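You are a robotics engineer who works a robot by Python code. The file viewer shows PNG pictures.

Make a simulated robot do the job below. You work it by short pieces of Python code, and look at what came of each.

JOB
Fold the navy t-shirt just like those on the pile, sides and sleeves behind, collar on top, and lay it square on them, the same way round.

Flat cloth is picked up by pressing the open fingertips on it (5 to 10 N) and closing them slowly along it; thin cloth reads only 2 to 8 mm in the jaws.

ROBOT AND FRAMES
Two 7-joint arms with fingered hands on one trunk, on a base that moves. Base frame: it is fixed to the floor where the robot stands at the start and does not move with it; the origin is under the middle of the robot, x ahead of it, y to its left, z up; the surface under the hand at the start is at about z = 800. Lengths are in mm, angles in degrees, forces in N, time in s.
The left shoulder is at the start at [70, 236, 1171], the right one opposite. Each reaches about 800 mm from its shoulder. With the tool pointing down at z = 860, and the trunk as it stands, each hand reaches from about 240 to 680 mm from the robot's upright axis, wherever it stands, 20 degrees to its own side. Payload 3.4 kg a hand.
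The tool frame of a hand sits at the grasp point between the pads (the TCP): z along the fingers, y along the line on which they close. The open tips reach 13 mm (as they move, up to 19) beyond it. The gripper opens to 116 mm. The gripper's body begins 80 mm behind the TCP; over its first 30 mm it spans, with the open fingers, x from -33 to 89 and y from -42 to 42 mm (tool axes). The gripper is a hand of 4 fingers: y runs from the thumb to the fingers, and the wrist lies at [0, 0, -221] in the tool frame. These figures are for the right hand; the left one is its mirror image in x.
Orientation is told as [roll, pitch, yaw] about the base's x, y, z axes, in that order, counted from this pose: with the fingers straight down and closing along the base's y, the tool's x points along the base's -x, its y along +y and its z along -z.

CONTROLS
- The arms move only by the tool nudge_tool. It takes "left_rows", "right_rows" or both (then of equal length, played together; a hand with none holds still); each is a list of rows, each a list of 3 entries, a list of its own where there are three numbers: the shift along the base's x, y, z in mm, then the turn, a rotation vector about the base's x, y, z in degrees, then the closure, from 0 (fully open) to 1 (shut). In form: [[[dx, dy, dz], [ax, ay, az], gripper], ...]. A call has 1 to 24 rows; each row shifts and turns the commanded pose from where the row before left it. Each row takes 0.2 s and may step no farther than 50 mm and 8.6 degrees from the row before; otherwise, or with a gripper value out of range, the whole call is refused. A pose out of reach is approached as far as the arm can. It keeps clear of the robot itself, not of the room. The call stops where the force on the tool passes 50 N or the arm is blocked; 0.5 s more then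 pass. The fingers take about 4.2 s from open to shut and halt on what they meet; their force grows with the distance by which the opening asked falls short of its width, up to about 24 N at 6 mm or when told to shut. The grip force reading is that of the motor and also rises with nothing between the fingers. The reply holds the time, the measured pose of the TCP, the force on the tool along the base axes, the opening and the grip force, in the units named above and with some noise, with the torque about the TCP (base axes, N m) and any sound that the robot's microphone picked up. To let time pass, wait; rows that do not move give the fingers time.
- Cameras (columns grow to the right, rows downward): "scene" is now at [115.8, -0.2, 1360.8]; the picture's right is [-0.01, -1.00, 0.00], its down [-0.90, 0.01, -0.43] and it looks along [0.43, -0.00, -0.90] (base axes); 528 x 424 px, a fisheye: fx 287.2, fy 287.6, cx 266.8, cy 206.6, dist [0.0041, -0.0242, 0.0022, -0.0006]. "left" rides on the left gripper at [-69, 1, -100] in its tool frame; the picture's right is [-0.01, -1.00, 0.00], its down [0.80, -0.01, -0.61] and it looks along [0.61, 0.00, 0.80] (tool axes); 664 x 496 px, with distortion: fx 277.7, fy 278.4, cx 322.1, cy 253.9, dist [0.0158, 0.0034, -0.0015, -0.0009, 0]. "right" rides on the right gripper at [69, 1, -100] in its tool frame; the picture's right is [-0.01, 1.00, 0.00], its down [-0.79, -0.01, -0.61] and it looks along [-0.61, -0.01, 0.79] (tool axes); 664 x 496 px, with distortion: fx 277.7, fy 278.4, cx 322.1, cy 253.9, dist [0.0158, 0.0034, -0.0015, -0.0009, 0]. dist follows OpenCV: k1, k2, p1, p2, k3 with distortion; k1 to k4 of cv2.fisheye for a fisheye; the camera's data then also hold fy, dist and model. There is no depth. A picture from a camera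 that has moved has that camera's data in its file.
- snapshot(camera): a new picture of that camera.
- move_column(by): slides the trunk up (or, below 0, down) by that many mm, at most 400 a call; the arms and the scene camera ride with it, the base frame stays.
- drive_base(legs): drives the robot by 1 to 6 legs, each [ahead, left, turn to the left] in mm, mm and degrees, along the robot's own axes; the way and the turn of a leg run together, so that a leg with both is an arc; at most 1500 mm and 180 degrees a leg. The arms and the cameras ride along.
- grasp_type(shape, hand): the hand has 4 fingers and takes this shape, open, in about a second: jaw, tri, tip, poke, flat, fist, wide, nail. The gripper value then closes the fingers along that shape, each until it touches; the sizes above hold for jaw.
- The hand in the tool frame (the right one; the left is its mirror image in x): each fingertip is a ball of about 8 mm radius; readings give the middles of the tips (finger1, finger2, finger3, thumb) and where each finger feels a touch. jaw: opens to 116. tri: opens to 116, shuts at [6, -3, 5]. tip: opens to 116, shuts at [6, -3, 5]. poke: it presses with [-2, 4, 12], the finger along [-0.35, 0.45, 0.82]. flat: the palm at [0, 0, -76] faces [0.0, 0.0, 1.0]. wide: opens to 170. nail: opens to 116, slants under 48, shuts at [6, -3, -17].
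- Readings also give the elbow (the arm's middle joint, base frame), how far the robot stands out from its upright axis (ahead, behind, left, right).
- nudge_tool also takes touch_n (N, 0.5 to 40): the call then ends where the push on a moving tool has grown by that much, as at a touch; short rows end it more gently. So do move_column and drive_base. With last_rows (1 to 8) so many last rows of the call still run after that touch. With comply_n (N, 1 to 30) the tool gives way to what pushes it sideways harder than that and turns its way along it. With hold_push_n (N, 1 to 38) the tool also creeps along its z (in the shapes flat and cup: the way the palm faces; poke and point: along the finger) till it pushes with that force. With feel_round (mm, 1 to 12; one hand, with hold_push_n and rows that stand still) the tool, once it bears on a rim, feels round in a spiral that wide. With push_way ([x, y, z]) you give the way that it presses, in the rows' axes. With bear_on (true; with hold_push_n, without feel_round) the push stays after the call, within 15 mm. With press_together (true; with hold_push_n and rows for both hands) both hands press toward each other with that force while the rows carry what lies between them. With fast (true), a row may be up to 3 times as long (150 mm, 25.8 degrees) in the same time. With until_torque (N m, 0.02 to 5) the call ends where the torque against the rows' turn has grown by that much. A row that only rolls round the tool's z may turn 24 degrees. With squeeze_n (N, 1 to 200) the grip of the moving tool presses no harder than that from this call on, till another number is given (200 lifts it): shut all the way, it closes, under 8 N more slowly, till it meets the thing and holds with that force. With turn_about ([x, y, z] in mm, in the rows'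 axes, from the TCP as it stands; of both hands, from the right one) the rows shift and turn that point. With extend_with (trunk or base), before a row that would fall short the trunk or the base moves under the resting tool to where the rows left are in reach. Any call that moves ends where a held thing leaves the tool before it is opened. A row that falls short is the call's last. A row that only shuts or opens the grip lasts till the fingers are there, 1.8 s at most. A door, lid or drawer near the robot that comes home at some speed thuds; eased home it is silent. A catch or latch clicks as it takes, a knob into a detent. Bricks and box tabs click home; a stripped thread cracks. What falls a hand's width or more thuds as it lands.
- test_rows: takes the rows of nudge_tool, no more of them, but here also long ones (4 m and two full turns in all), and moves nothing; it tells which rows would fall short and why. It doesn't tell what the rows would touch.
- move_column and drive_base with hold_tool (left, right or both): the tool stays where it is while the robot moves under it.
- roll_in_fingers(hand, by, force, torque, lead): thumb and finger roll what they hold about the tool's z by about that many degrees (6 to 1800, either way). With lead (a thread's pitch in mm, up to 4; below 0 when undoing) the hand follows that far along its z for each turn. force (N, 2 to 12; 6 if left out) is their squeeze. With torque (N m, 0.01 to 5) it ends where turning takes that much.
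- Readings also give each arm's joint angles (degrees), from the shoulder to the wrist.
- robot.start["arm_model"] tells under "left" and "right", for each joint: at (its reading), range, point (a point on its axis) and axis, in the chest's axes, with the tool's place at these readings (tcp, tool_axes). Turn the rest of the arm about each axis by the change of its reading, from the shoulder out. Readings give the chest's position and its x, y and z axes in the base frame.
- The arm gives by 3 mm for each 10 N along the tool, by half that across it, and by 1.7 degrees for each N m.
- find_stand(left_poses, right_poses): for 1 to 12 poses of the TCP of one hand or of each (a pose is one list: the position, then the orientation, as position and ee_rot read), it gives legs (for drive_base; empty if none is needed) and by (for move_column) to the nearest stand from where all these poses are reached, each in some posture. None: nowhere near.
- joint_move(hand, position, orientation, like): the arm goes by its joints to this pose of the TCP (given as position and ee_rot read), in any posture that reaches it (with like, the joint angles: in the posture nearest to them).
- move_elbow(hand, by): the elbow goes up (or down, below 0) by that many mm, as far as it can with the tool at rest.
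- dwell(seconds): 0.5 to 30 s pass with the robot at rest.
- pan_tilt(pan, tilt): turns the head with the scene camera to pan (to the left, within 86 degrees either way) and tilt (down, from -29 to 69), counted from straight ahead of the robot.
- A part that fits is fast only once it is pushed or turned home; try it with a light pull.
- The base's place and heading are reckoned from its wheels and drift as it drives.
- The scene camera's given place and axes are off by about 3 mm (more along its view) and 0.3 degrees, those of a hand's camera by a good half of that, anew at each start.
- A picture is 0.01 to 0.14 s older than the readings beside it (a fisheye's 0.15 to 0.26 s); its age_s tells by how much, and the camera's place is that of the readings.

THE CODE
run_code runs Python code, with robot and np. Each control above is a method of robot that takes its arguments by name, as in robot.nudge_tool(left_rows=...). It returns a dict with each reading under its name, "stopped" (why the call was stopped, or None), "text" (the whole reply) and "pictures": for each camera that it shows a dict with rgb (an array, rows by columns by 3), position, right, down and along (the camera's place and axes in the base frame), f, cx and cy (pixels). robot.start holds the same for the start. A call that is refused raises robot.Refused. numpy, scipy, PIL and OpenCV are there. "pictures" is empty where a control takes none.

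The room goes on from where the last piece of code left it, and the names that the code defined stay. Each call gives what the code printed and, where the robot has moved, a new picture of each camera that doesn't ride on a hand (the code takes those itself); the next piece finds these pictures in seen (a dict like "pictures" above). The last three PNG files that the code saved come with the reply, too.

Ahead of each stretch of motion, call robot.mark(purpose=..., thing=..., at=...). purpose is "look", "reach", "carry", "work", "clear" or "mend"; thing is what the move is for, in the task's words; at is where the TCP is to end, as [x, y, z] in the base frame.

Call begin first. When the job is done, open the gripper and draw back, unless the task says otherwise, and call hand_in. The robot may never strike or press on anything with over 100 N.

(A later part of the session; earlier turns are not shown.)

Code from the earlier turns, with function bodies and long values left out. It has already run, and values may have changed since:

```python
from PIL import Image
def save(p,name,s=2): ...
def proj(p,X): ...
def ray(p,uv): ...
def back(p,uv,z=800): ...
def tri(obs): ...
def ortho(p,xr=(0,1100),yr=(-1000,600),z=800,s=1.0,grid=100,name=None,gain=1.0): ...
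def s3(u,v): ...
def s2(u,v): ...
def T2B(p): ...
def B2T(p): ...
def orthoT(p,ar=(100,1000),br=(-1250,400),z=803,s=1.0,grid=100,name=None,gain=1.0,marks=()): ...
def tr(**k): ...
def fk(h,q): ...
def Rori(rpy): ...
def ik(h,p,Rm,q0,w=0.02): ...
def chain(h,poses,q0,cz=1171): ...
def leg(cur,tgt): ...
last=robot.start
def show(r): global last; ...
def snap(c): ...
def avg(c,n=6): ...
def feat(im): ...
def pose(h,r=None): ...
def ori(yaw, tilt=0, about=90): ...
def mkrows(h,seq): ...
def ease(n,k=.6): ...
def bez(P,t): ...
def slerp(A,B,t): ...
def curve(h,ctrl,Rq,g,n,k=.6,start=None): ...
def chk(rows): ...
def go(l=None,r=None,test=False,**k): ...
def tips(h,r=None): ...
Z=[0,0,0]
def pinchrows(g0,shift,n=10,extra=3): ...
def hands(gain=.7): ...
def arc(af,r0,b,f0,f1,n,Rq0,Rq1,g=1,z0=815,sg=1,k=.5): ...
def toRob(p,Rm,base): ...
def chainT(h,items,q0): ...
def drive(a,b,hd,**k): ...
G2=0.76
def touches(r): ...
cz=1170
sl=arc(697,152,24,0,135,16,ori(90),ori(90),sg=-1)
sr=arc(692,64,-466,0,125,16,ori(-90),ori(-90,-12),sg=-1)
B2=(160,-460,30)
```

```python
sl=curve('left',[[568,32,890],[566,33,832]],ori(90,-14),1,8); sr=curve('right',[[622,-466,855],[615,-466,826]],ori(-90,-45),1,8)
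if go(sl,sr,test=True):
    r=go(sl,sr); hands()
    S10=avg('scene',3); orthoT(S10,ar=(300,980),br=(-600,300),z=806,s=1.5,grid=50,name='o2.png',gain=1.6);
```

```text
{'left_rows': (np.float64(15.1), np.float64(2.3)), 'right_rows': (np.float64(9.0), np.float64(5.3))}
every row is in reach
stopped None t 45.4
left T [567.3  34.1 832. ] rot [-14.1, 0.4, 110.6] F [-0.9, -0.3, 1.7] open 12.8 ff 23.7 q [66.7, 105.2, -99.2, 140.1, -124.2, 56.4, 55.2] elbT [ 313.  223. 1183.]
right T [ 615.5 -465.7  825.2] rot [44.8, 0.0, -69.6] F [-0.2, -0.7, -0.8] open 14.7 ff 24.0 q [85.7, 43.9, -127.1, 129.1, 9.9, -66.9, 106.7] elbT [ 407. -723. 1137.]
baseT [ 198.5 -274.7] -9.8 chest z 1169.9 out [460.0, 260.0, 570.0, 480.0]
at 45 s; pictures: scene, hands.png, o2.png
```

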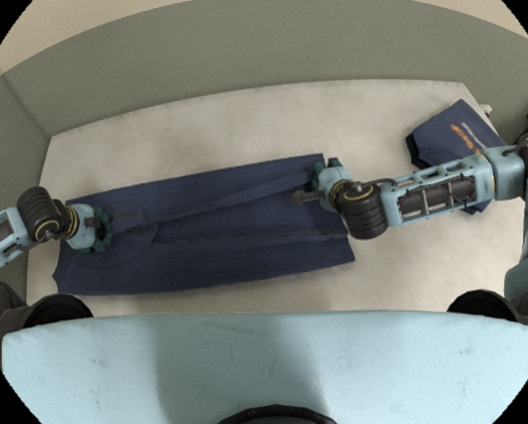

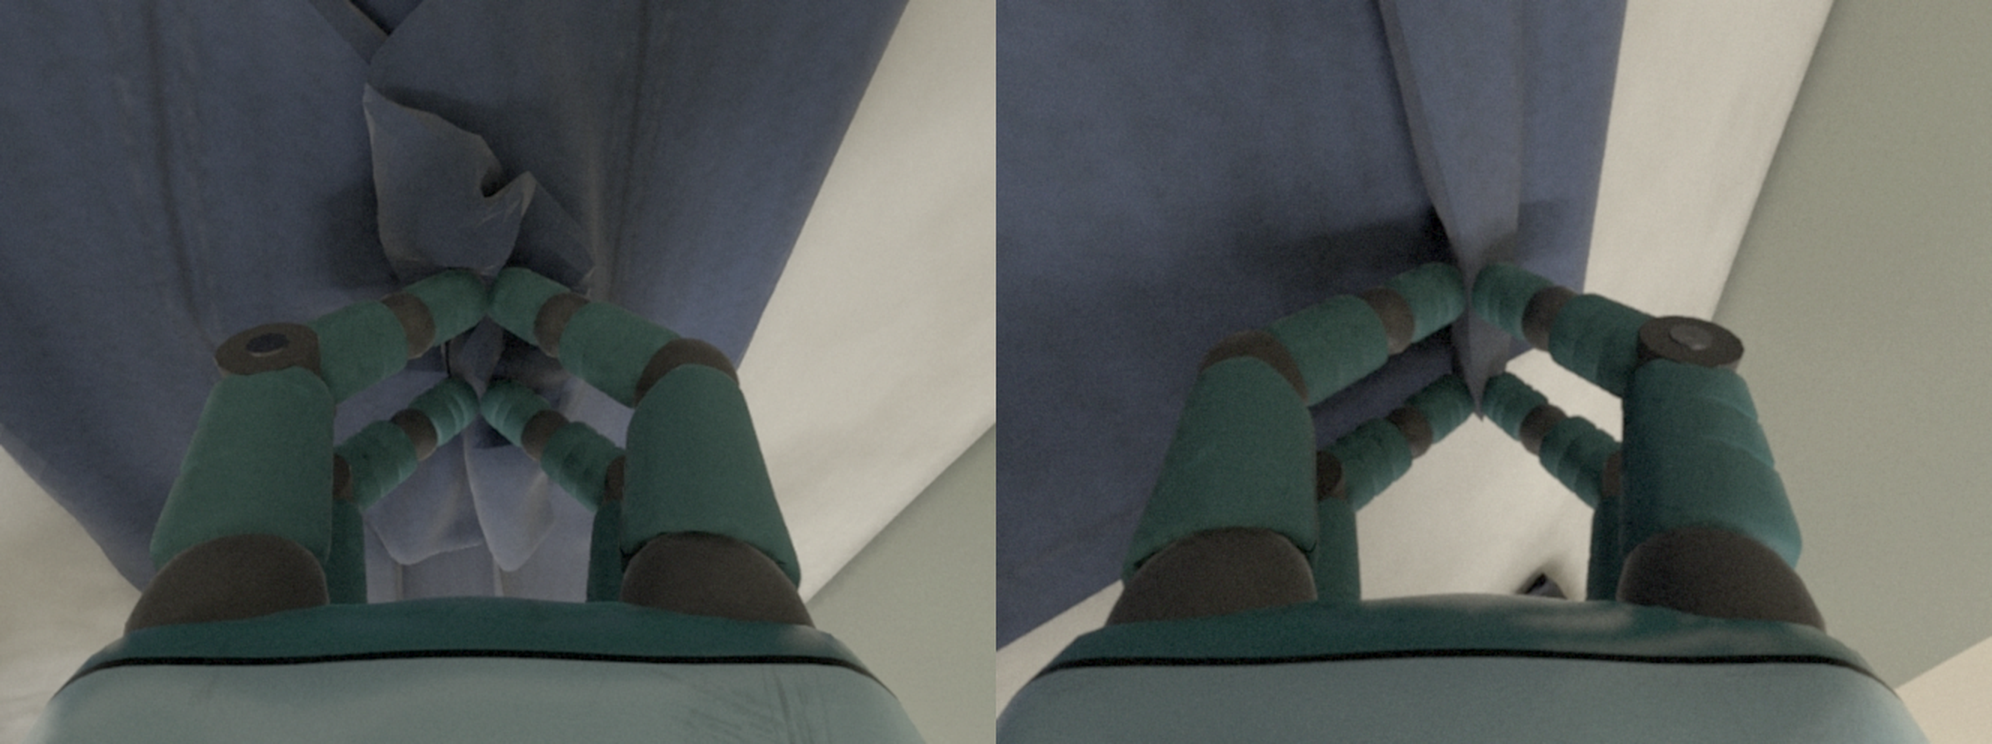

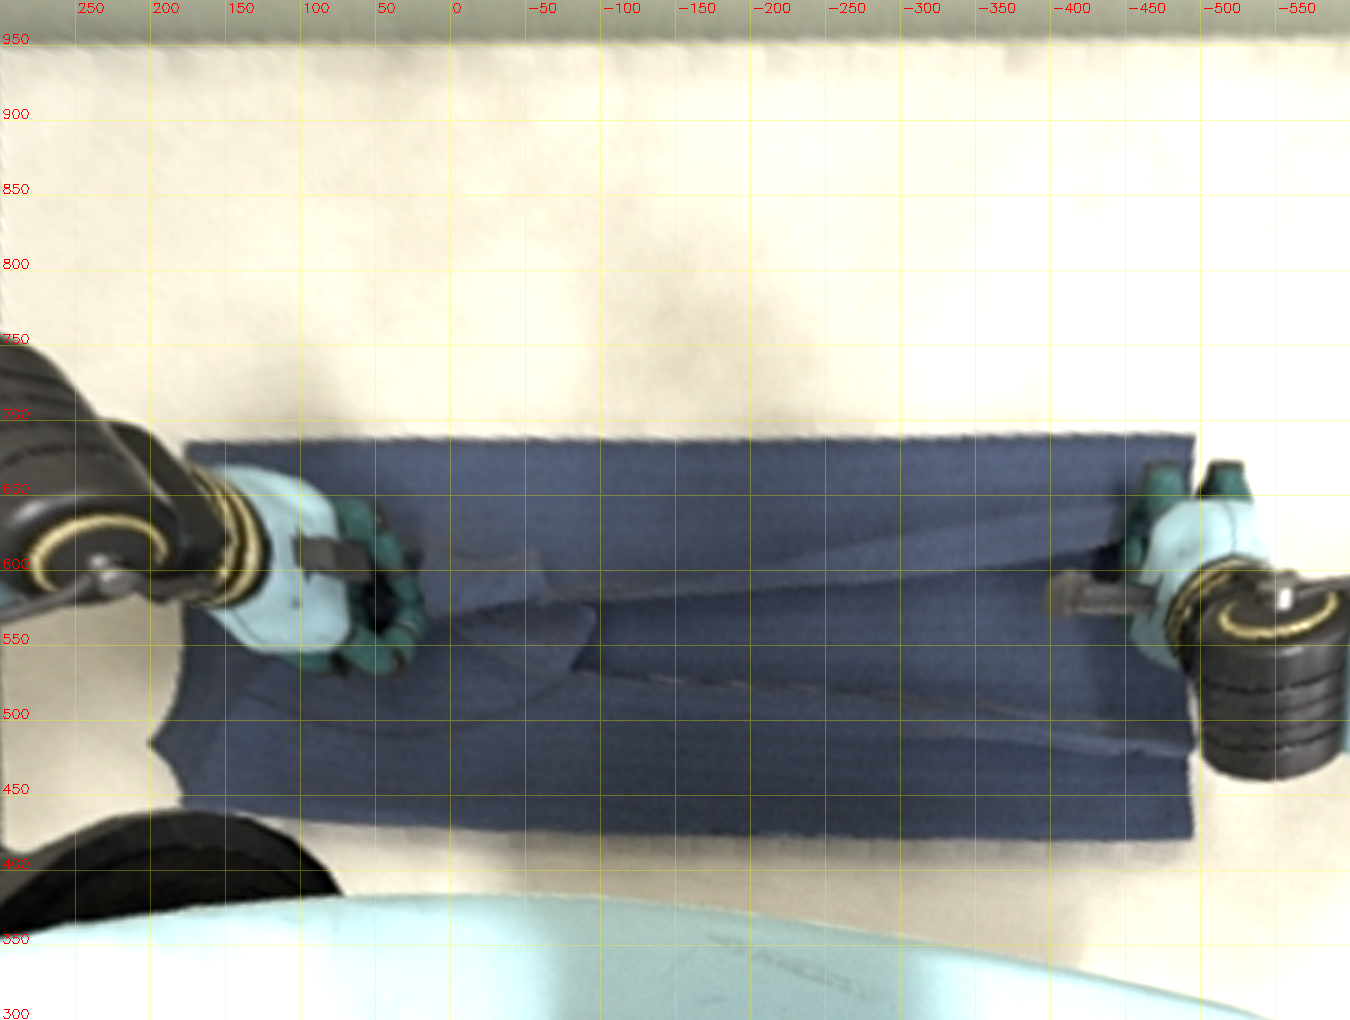

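```python
robot.mark(purpose='clear',thing='far side of the t-shirt',at=list(T2B([575,30,900])))
Rl=ori(90,-14); Rr=ori(-90,-45)
gs=[.95,.9,.85,.8,G2,G2,G2,G2,G2,G2]
offs=[0,0,1,3,7,15,28,44,58,68]
sl=[(np.array([568+1.2*min(i+1,5),34,832])+o*np.array([0,-.1,1])+[0,0,.6*min(i,4)],slerp(Rl,ori(98,0),o/68),g) for i,(o,g) in enumerate(zip(offs,gs))]
sr=[(np.array([616,-465.7,825])+o*np.array([-.45,0,.85])+[0,0,1.5*min(i,5)],slerp(Rr,ori(-85,-22),o/68),g) for i,(o,g) in enumerate(zip(offs,gs))]
if go(sl,sr,test=True):
    r=go(sl,sr); hands()
    S11=avg('scene',3); orthoT(S11,ar=(300,980),br=(-600,300),z=806,s=1.5,grid=50,name='o2.png',gain=1.6);
```

```text
{'left_rows': (np.float64(16.1), np.float64(3.8)), 'right_rows': (np.float64(15.4), np.float64(5.5))}
every row is in reach
stopped None t 47.9
left T [574.   26.8 901.9] rot [0.1, -0.3, 118.6] F [0.1, 0.0, -0.2] open 27.2 ff 0.0 q [74.3, 98.7, -85.1, 134.3, -96.0, 81.0, 54.2] elbT [ 345.  221. 1176.]
right T [ 586.  -466.   890.5] rot [22.2, -1.8, -64.5] F [0.3, -0.5, -1.1] open 29.1 ff 0.0 q [103.6, 47.1, -119.2, 132.4, 60.1, -65.1, 78.1] elbT [ 396. -732. 1204.]
baseT [ 198.5 -274.7] -9.8 chest z 1169.8 out [460.0, 260.0, 580.0, 490.0]
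at 48 s; pictures: scene, hands.png, o2.png
```

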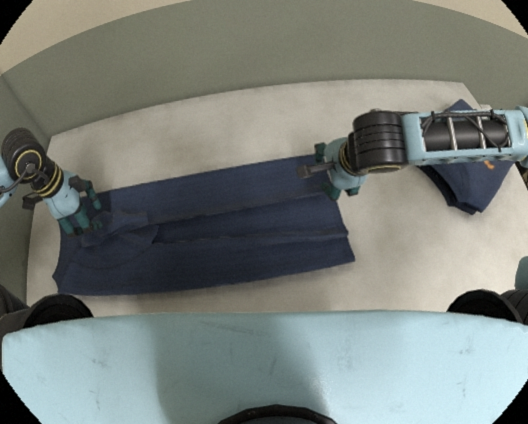

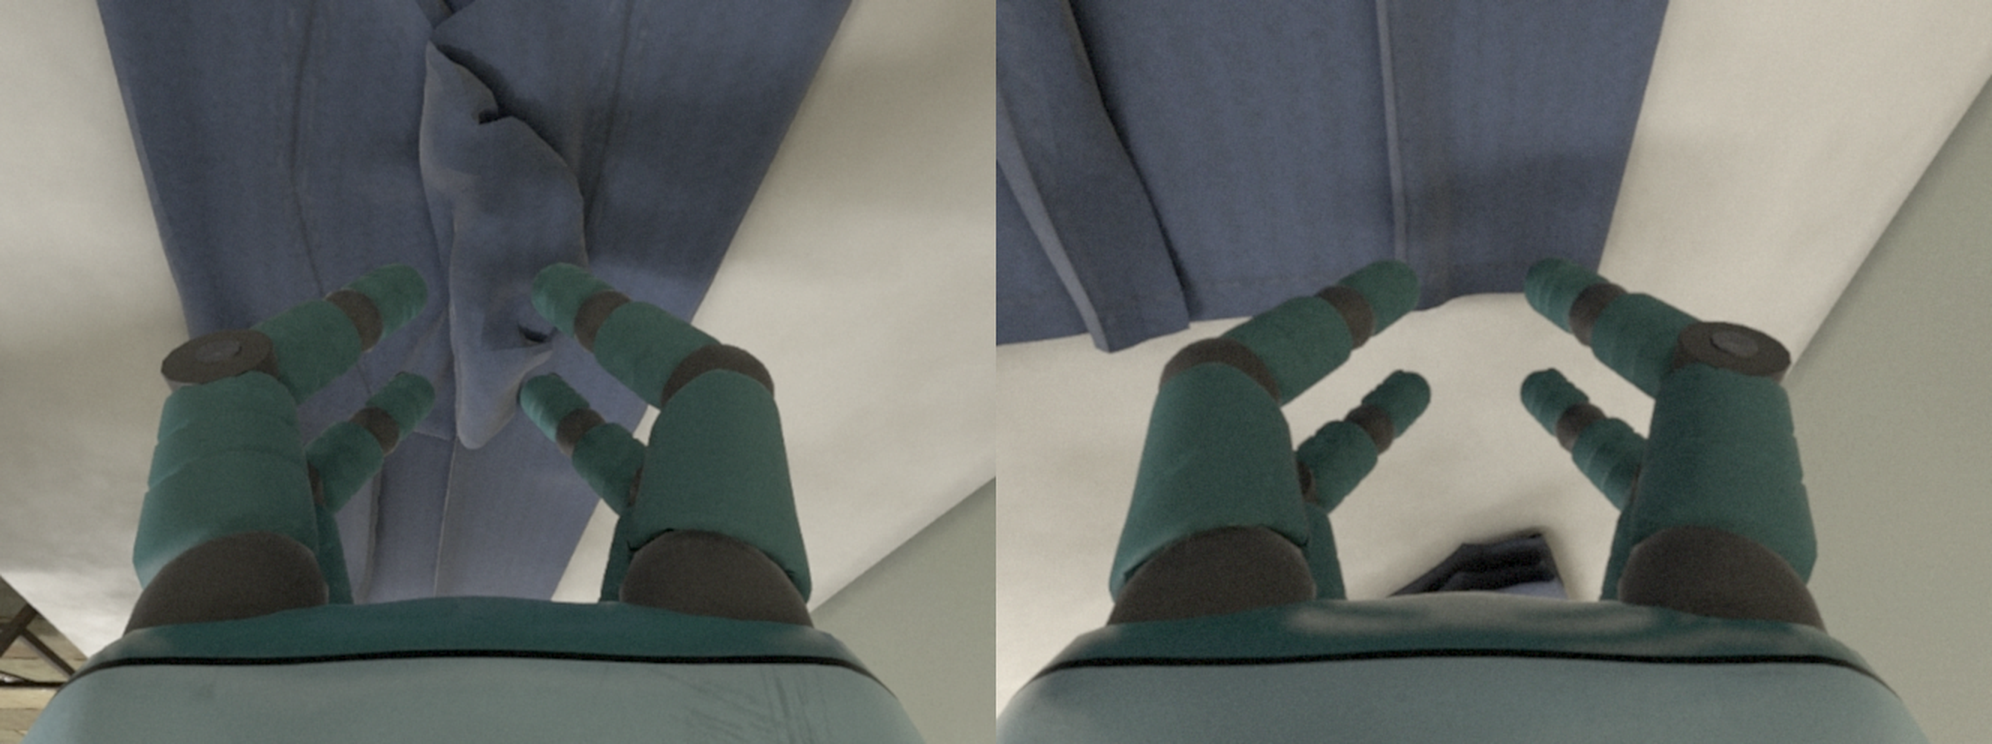

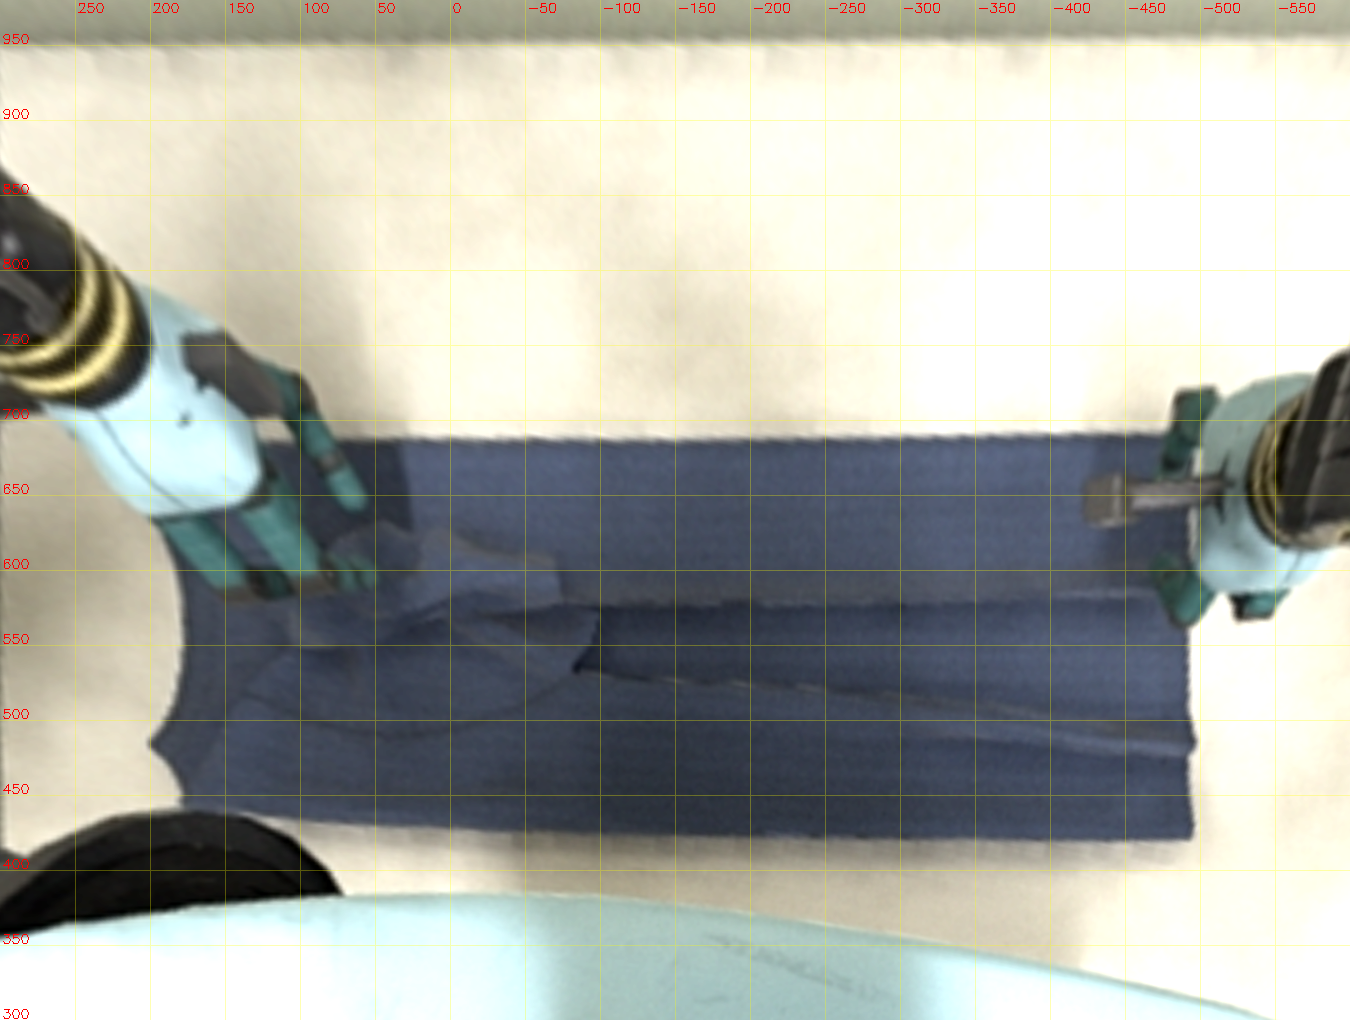

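```python
robot.mark(purpose='reach',thing='hem corners of the t-shirt',at=list(T2B([455,-466,818])))
r=drive(158,-465,30)
sl=curve('left',[[430,-150,920],[455,-430,910],[455,-464,840]],ori(178),G2,18); sr=curve('right',[[660,-440,900],[659,-464,840]],ori(0),G2,18)
if r['stopped'] is None and go(sl,sr,test=True):
    r=go(sl,sr); L8,R8=hands()
    a=orthoT(L8,ar=(380,550),br=(-550,-380),z=805,s=4,grid=20,gain=1.6,marks=tips('left')); b=orthoT(R8,ar=(570,740),br=(-550,-380),z=805,s=4,grid=20,gain=1.6,marks=tips('right'))
    Image.fromarray(np.hstack([a,b])).save('o.png')
    S12=avg('scene',3); orthoT(S12,ar=(150,980),br=(-600,320),z=805,s=1.5,grid=50,name='o2.png',gain=1.6);
```

```text
stopped None t 50.5
left T [260.4   5.4 902.1] rot [0.1, -0.3, 157.7] F [-0.3, -0.3, 0.0] open 27.2 ff 0.1 q [74.3, 98.7, -85.1, 134.3, -96.0, 81.0, 54.1] elbT [ -41.   11. 1176.]
right T [ 580.5 -369.5  890.8] rot [22.2, -1.8, -25.3] F [0.5, 0.2, -0.3] open 29.1 ff 0.2 q [103.6, 47.1, -119.2, 132.4, 60.2, -65.0, 78.1] elbT [ 601. -696. 1204.]
baseT [ 157.9 -463.4] 29.0 chest z 1169.9 out [460.0, 260.0, 580.0, 490.0]
{'left_rows': (np.float64(44.6), np.float64(2.9)), 'right_rows': (np.float64(10.8), np.float64(3.6))}
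every row is in reach
stopped None t 55.2
left T [ 455.1 -464.4  840.2] rot [-0.1, -0.2, -161.5] F [-0.4, -0.1, 0.1] open 27.2 ff 0.0 q [67.0, -11.3, -94.9, 93.3, -112.6, 91.3, 164.0] elbT [ 355. -176. 1068.]
right T [ 659.7 -464.   839.8] rot [0.3, 0.0, 20.4] F [0.1, -0.3, -0.1] open 29.1 ff 0.1 q [99.7, 55.8, -121.6, 109.7, 87.1, -65.8, -7.6] elbT [ 590. -735. 1187.]
baseT [ 157.9 -463.5] 29.0 chest z 1172.5 out [490.0, 260.0, 300.0, 520.0]
at 55 s; pictures: scene, hands.png, o.png, o2.png
```

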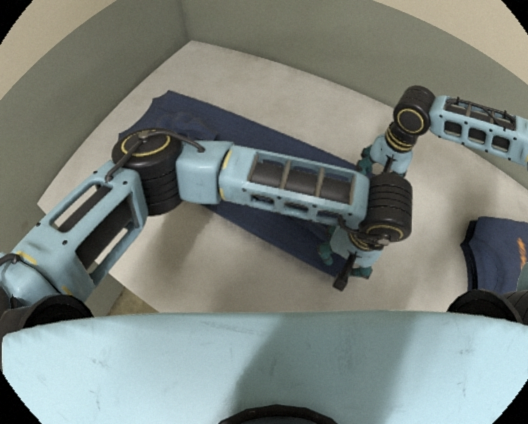

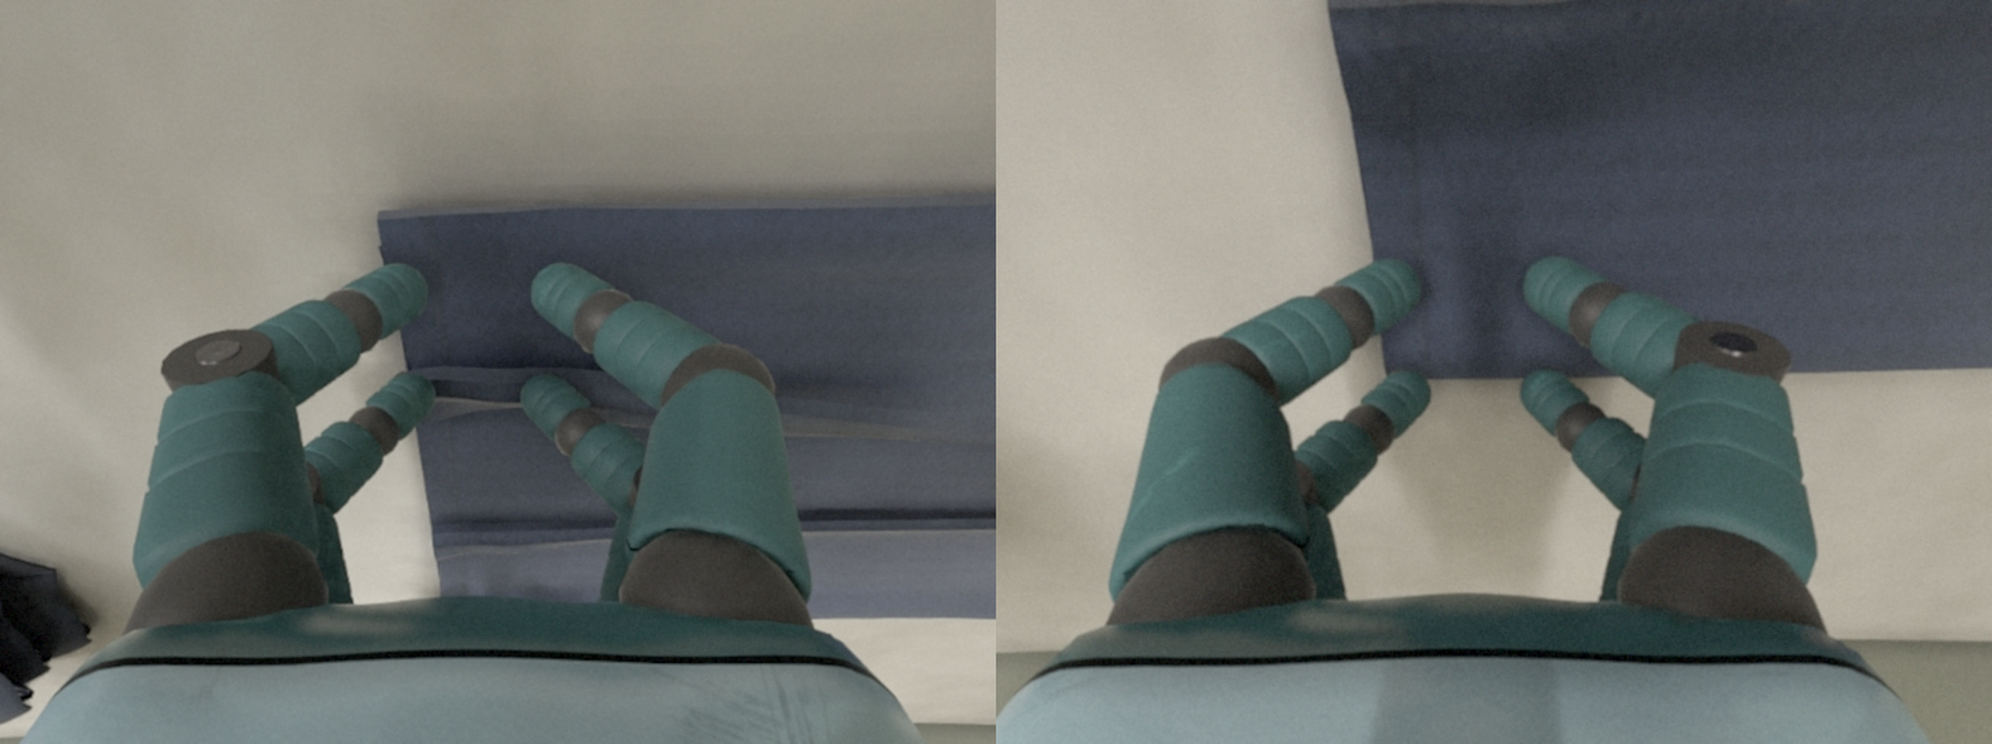

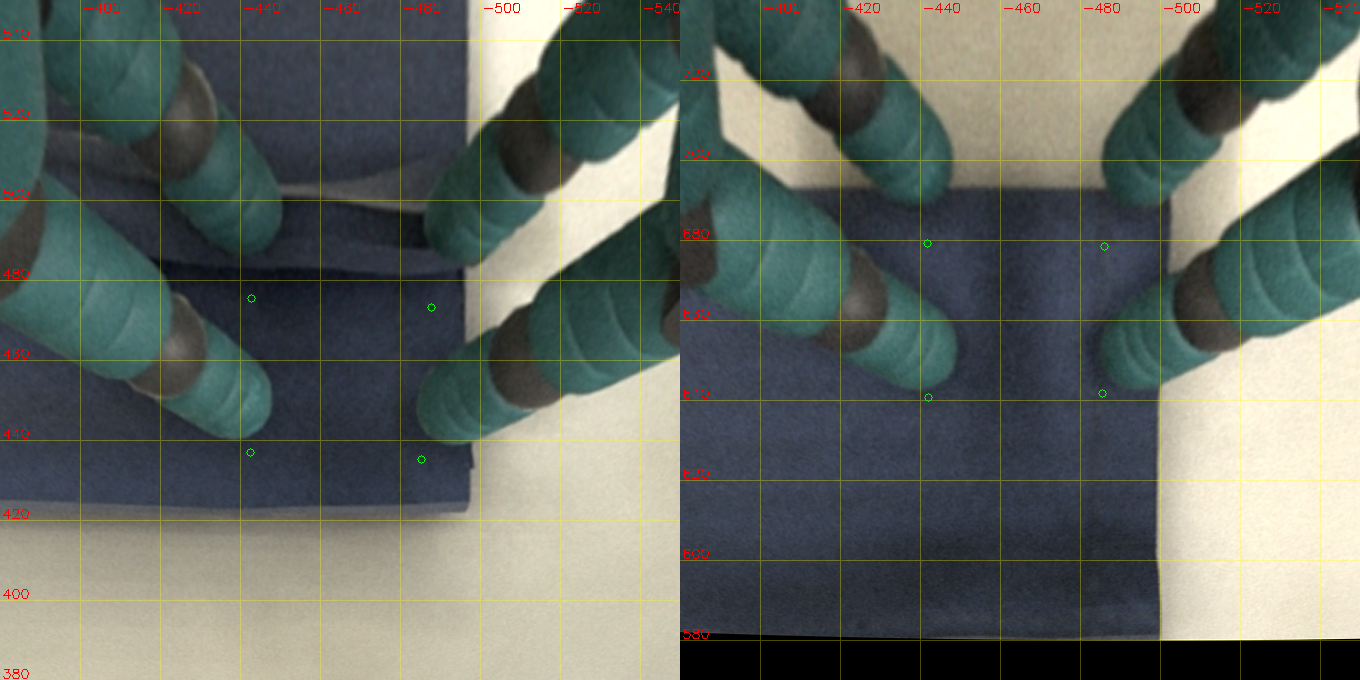

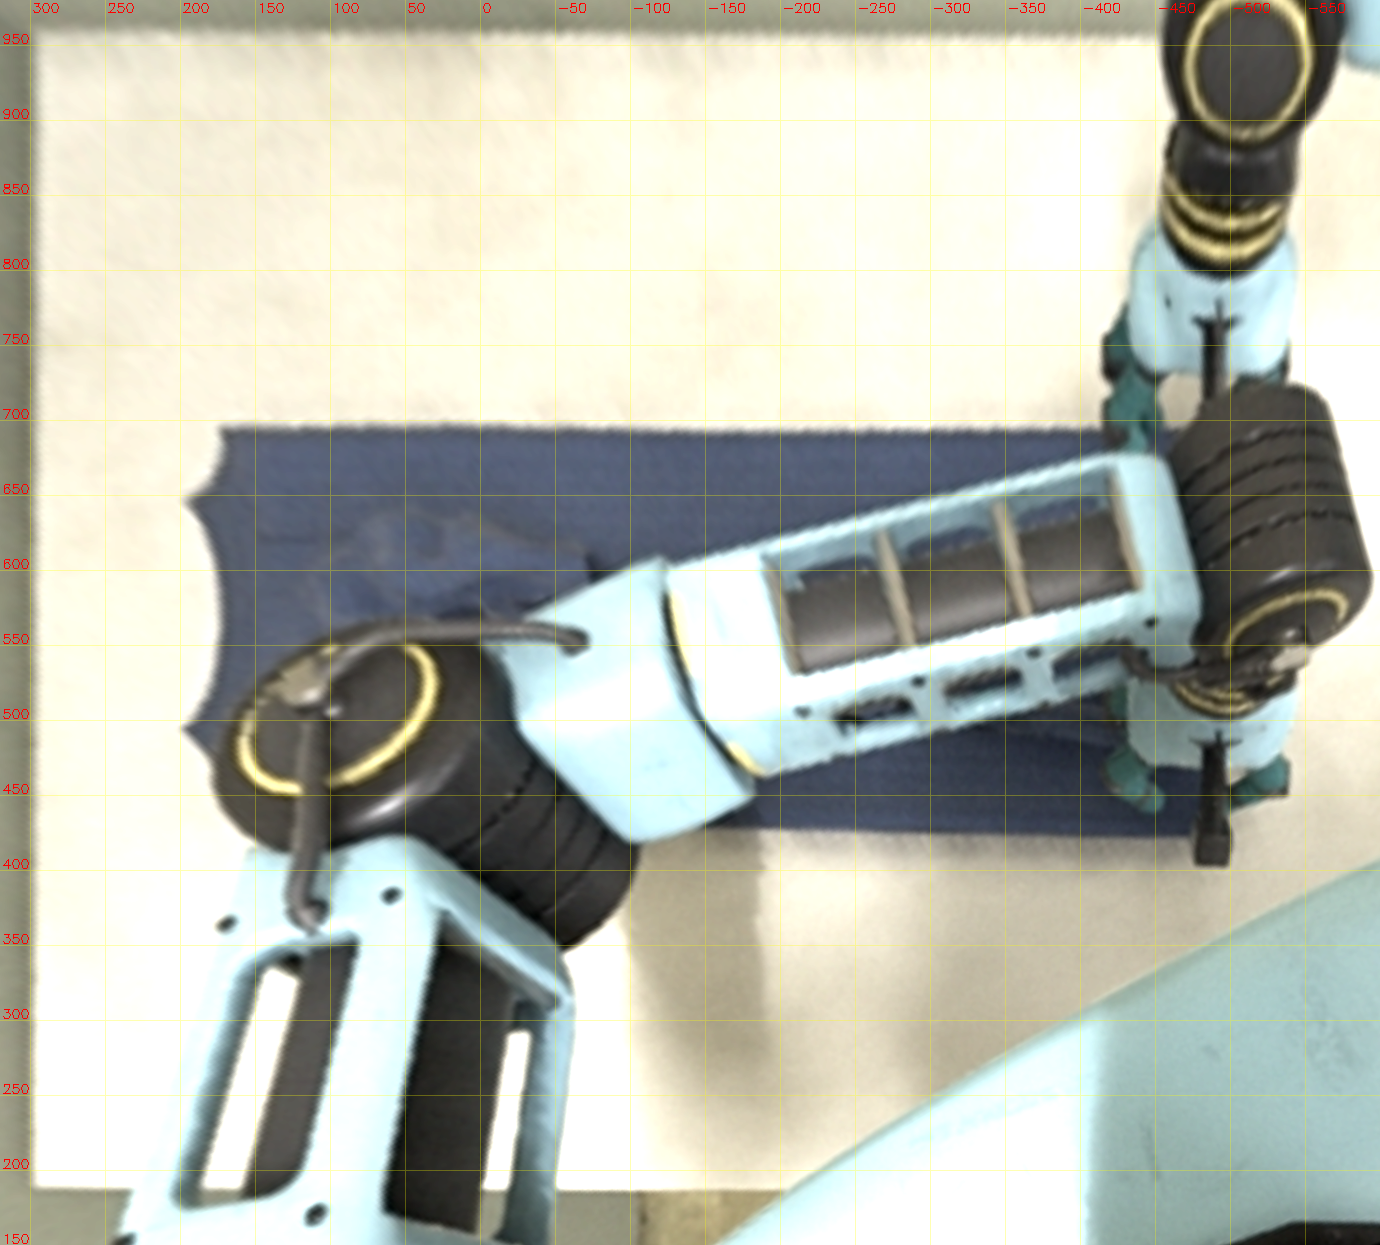

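```python
sl=curve('left',[[455,-467,822]],ori(178),G2,3); sr=curve('right',[[660,-470,822]],ori(0),G2,3)
if go(sl+[([455,-467,810],ori(178),G2)],sr+[([660,-470,810],ori(0),G2)],test=True):
    r=go(sl,sr)
    rows=[[Z,Z,G2]]*6
    r=robot.nudge_tool(left_rows=rows,right_rows=rows,hold_push_n=7); show(r)
    if r['left_force'][2]>4 and r['right_force'][2]>4:
        robot.mark(purpose='work',thing='pinch the hem of the t-shirt',at=list(T2B([455,-452,815])))
        r=robot.nudge_tool(left_rows=pinchrows(G2,[0,14,0],7),right_rows=pinchrows(G2,[0,14,0],7),hold_push_n=7); show(r); print(r['left_fingertips'],r['right_fingertips'])
    hands()
```

```text
{'left_rows': (np.float64(12.0), np.float64(0.1)), 'right_rows': (np.float64(12.0), np.float64(0.2))}
every row is in reach
stopped None t 56.2
left T [ 454.7 -466.4  822. ] rot [-0.2, -0.2, -161.5] F [-0.3, -0.2, 1.2] open 27.2 ff 0.0 q [65.5, -11.7, -96.9, 91.5, -114.0, 89.3, 163.5] elbT [ 352. -179. 1061.]
right T [ 659.3 -470.   822.5] rot [-0.1, 0.0, 20.9] F [0.0, 0.5, 0.9] open 29.4 ff 0.0 q [97.6, 55.7, -122.4, 108.9, 85.3, -64.1, -8.1] elbT [ 591. -735. 1181.]
baseT [ 157.9 -463.5] 29.0 chest z 1172.5 out [490.0, 260.0, 300.0, 520.0]
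stopped None t 58.0
left T [ 454.6 -467.   818.7] rot [0.0, -0.1, -161.6] F [-1.0, -0.3, 6.5] open 28.2 ff 0.1 q [65.2, -11.7, -97.3, 91.1, -114.3, 88.7, 163.3] elbT [ 351. -180. 1059.]
right T [ 658.9 -469.8  818.3] rot [-0.2, -0.1, 20.9] F [-0.7, -0.9, 4.3] open 28.5 ff 0.0 q [96.9, 55.2, -122.4, 108.2, 85.0, -63.6, -8.0] elbT [ 592. -733. 1179.]
baseT [ 157.8 -463.5] 29.0 chest z 1172.6 out [490.0, 260.0, 300.0, 520.0]
stopped None t 60.7
left T [ 454.5 -453.5  816.6] rot [0.0, -0.1, -161.5] F [0.7, -1.9, 6.8] open 15.4 ff 23.9 q [65.5, -8.9, -97.3, 93.2, -114.4, 88.3, 162.7] elbT [ 349. -167. 1059.]
right T [ 659.2 -456.   814.5] rot [-0.2, 0.1, 20.9] F [0.4, -2.0, 6.9] open 12.2 ff 23.9 q [95.6, 52.2, -121.5, 106.0, 85.7, -63.3, -7.2] elbT [ 597. -719. 1176.]
baseT [ 157.9 -463.5] 29.0 chest z 1172.6 out [490.0, 260.0, 300.0, 510.0]
[[-18.7, 6.4, 1.1], [18.8, 8.1, 1.3], [19.3, -8.2, 2.0], [-18.6, -11.1, 2.5]] [[18.6, 6.4, 0.9], [-18.8, 4.1, 2.0], [-19.1, -4.8, 1.0], [19.5, -8.9, 2.1]]
at 61 s; pictures: scene, hands.png
```

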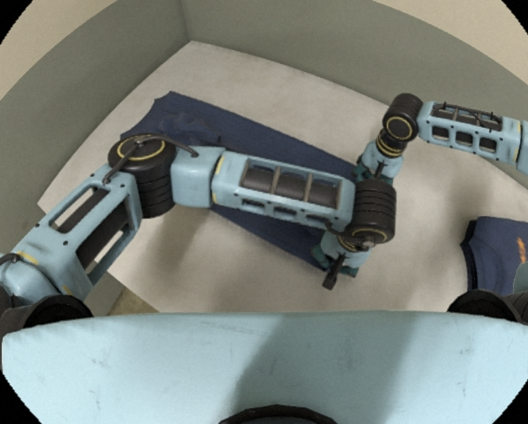

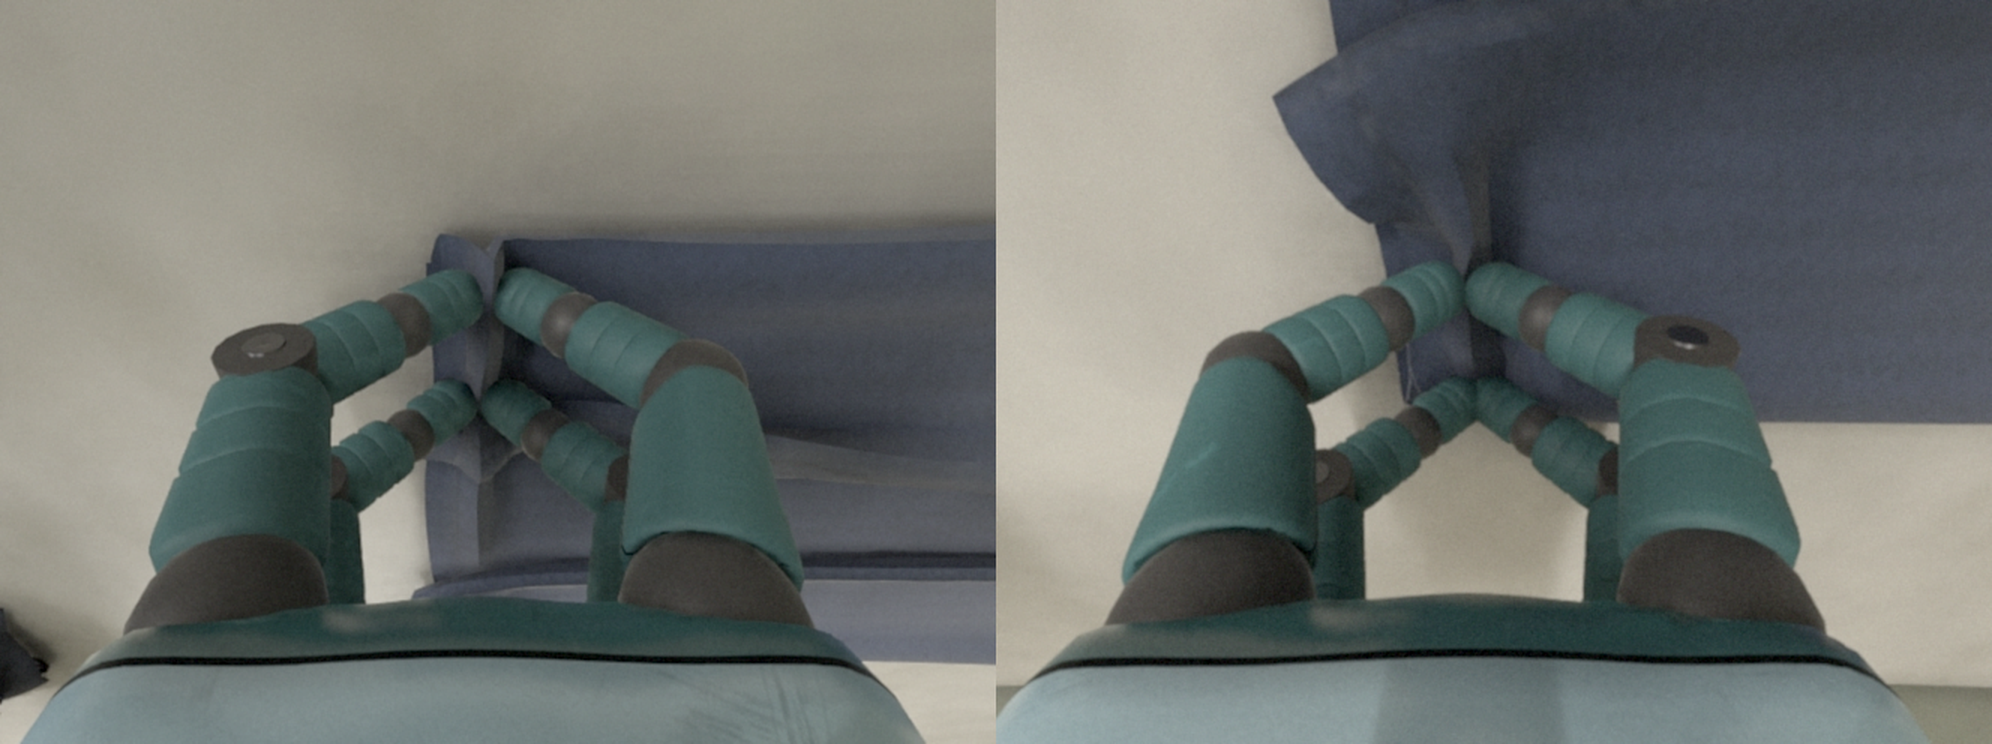

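```python
sl=curve('left',[[454.5,-452,850],[454,-445,885]],ori(178),1,5); sr=curve('right',[[659.5,-455,850],[660,-448,885]],ori(0),1,5)
if go(sl,sr,test=True):
    robot.mark(purpose='work',thing='fold the hem of the t-shirt up to the shoulders',at=list(T2B([455,-20,830])))
    r=go(sl,sr); print(r['left_fingertips'],r['right_fingertips']); hands()
    save(avg('scene',3),'scene.png',3)
```

```text
{'left_rows': (np.float64(17.8), np.float64(0.0)), 'right_rows': (np.float64(18.3), np.float64(0.1))}
every row is in reach
stopped None t 62.3
left T [ 454.1 -443.8  882.5] rot [-0.1, -0.2, -161.0] F [0.1, 0.0, -0.5] open 14.1 ff 23.5 q [70.6, -7.5, -89.9, 99.5, -108.6, 95.7, 165.2] elbT [ 356. -155. 1084.]
right T [ 659.9 -448.5  882.2] rot [-0.1, 0.2, 20.4] F [0.4, -0.1, -0.5] open 12.2 ff 24.7 q [102.1, 55.0, -116.4, 110.0, 91.0, -72.3, -7.3] elbT [ 592. -731. 1197.]
baseT [ 157.9 -463.5] 29.0 chest z 1172.5 out [500.0, 260.0, 290.0, 520.0]
[[-18.7, 6.4, 1.1], [18.6, 8.5, 1.7], [18.9, -9.0, 2.3], [-18.6, -11.1, 2.5]] [[18.6, 6.4, 0.9], [-18.8, 4.1, 2.0], [-19.1, -4.8, 1.0], [19.5, -8.9, 2.1]]
at 63 s; pictures: scene, hands.png, scene.png
```

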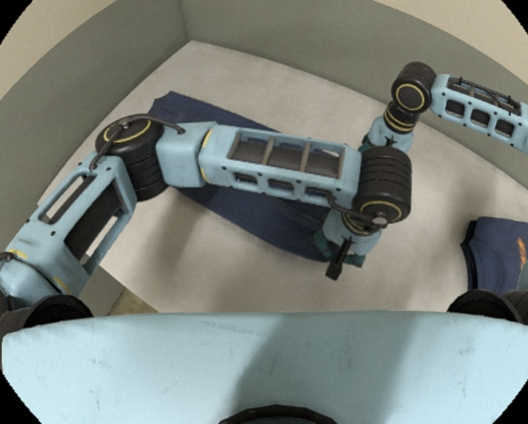

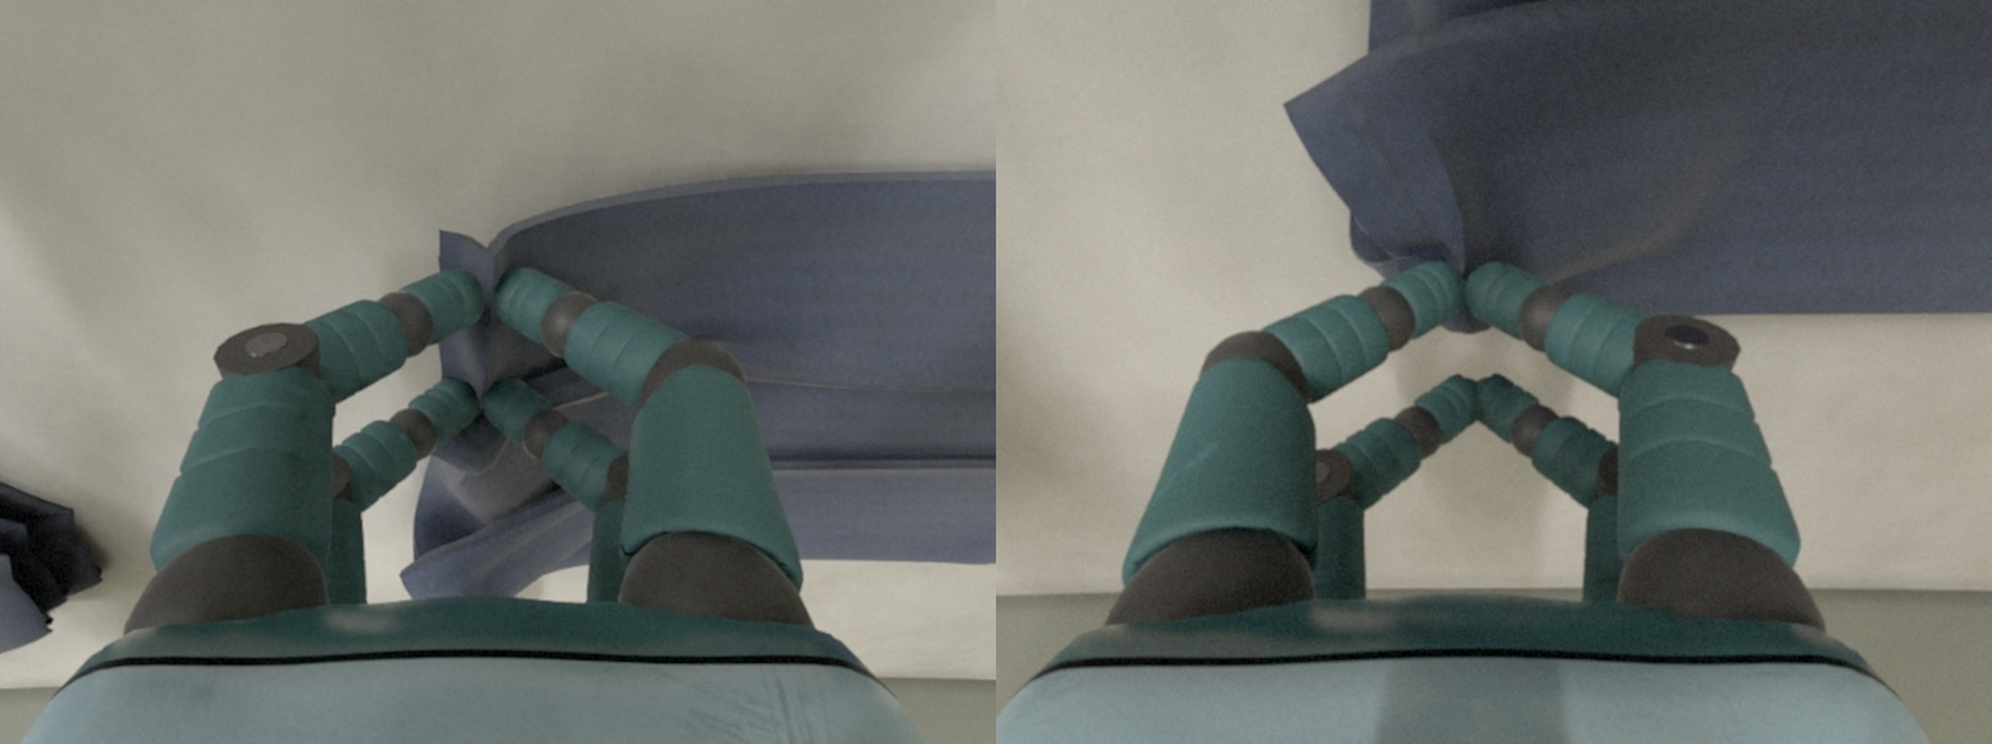

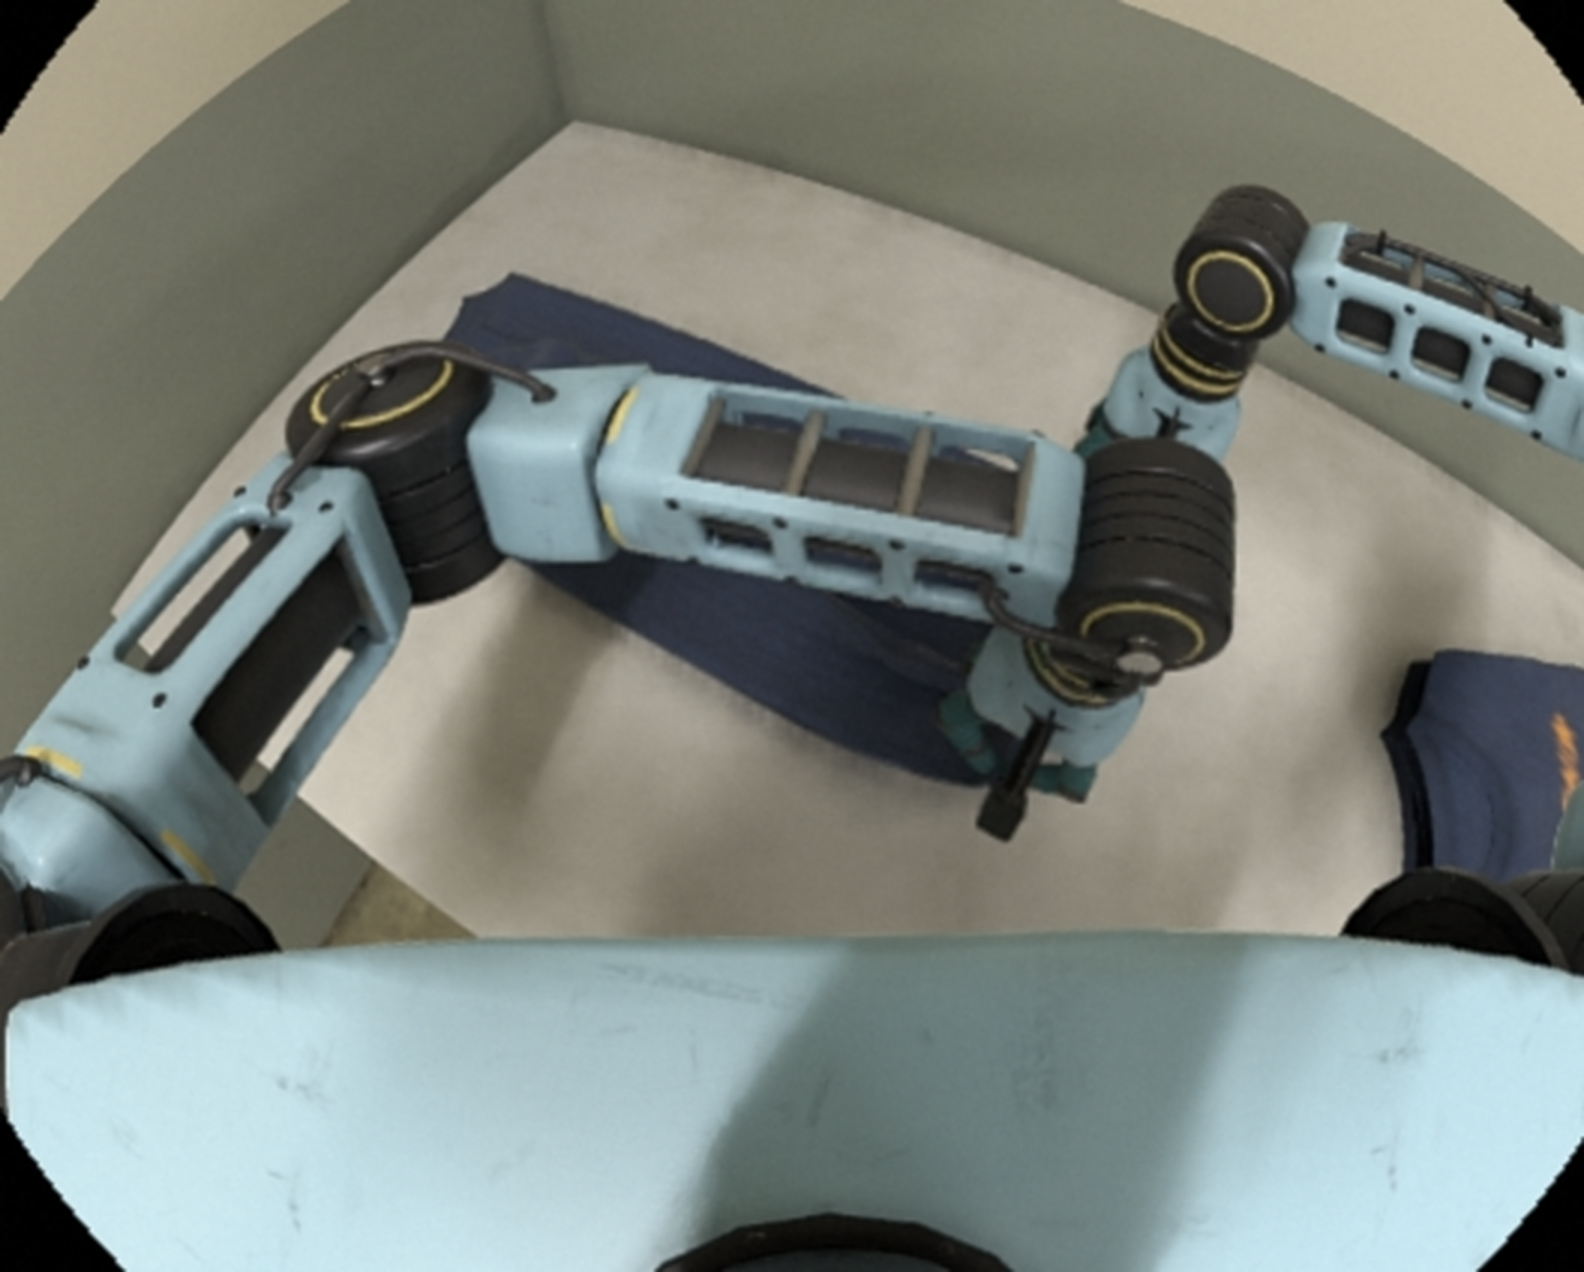

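```python
robot.mark(purpose='mend',thing='far hem corner of the t-shirt',at=list(T2B([660,-462,818])))
sl=curve('left',[[454.5,-455,850],[454.5,-464,822]],ori(178),1,5); sr=curve('right',[[660,-458,850],[660,-467,822]],ori(0),1,5)
G3=0.6
for i,g in enumerate([.95,.9,.85,.8,.75,.7,.65,G3,G3]):
    sl.append((np.array([454.5,-464,822]),ori(178),1)); sr.append((np.array([660,-467,822+[0,1,3,6,9,12,14,15,15][i]]),ori(0),g))
r=go(sl,sr); L8,R8=hands()
orthoT(R8,ar=(570,740),br=(-550,-380),z=806,s=5,grid=20,gain=1.8,marks=tips('right'),name='o.png');
```

```text
stopped None t 65.9
left T [ 454.7 -464.   821.8] rot [0.1, 0.4, -161.5] F [-0.4, 0.1, 0.4] open 14.1 ff 23.8 q [65.7, -10.8, -97.1, 92.7, -114.4, 88.8, 163.9] elbT [ 352. -176. 1061.]
right T [ 660.2 -466.6  837.1] rot [0.1, -0.1, 20.5] F [0.2, -0.5, -0.2] open 45.4 ff 0.0 q [98.0, 56.6, -119.9, 109.7, 85.9, -66.5, -7.7] elbT [ 590. -738. 1182.]
baseT [ 157.9 -463.5] 29.0 chest z 1172.4 out [490.0, 260.0, 300.0, 530.0]
at 66 s; pictures: scene, hands.png, o.png
```

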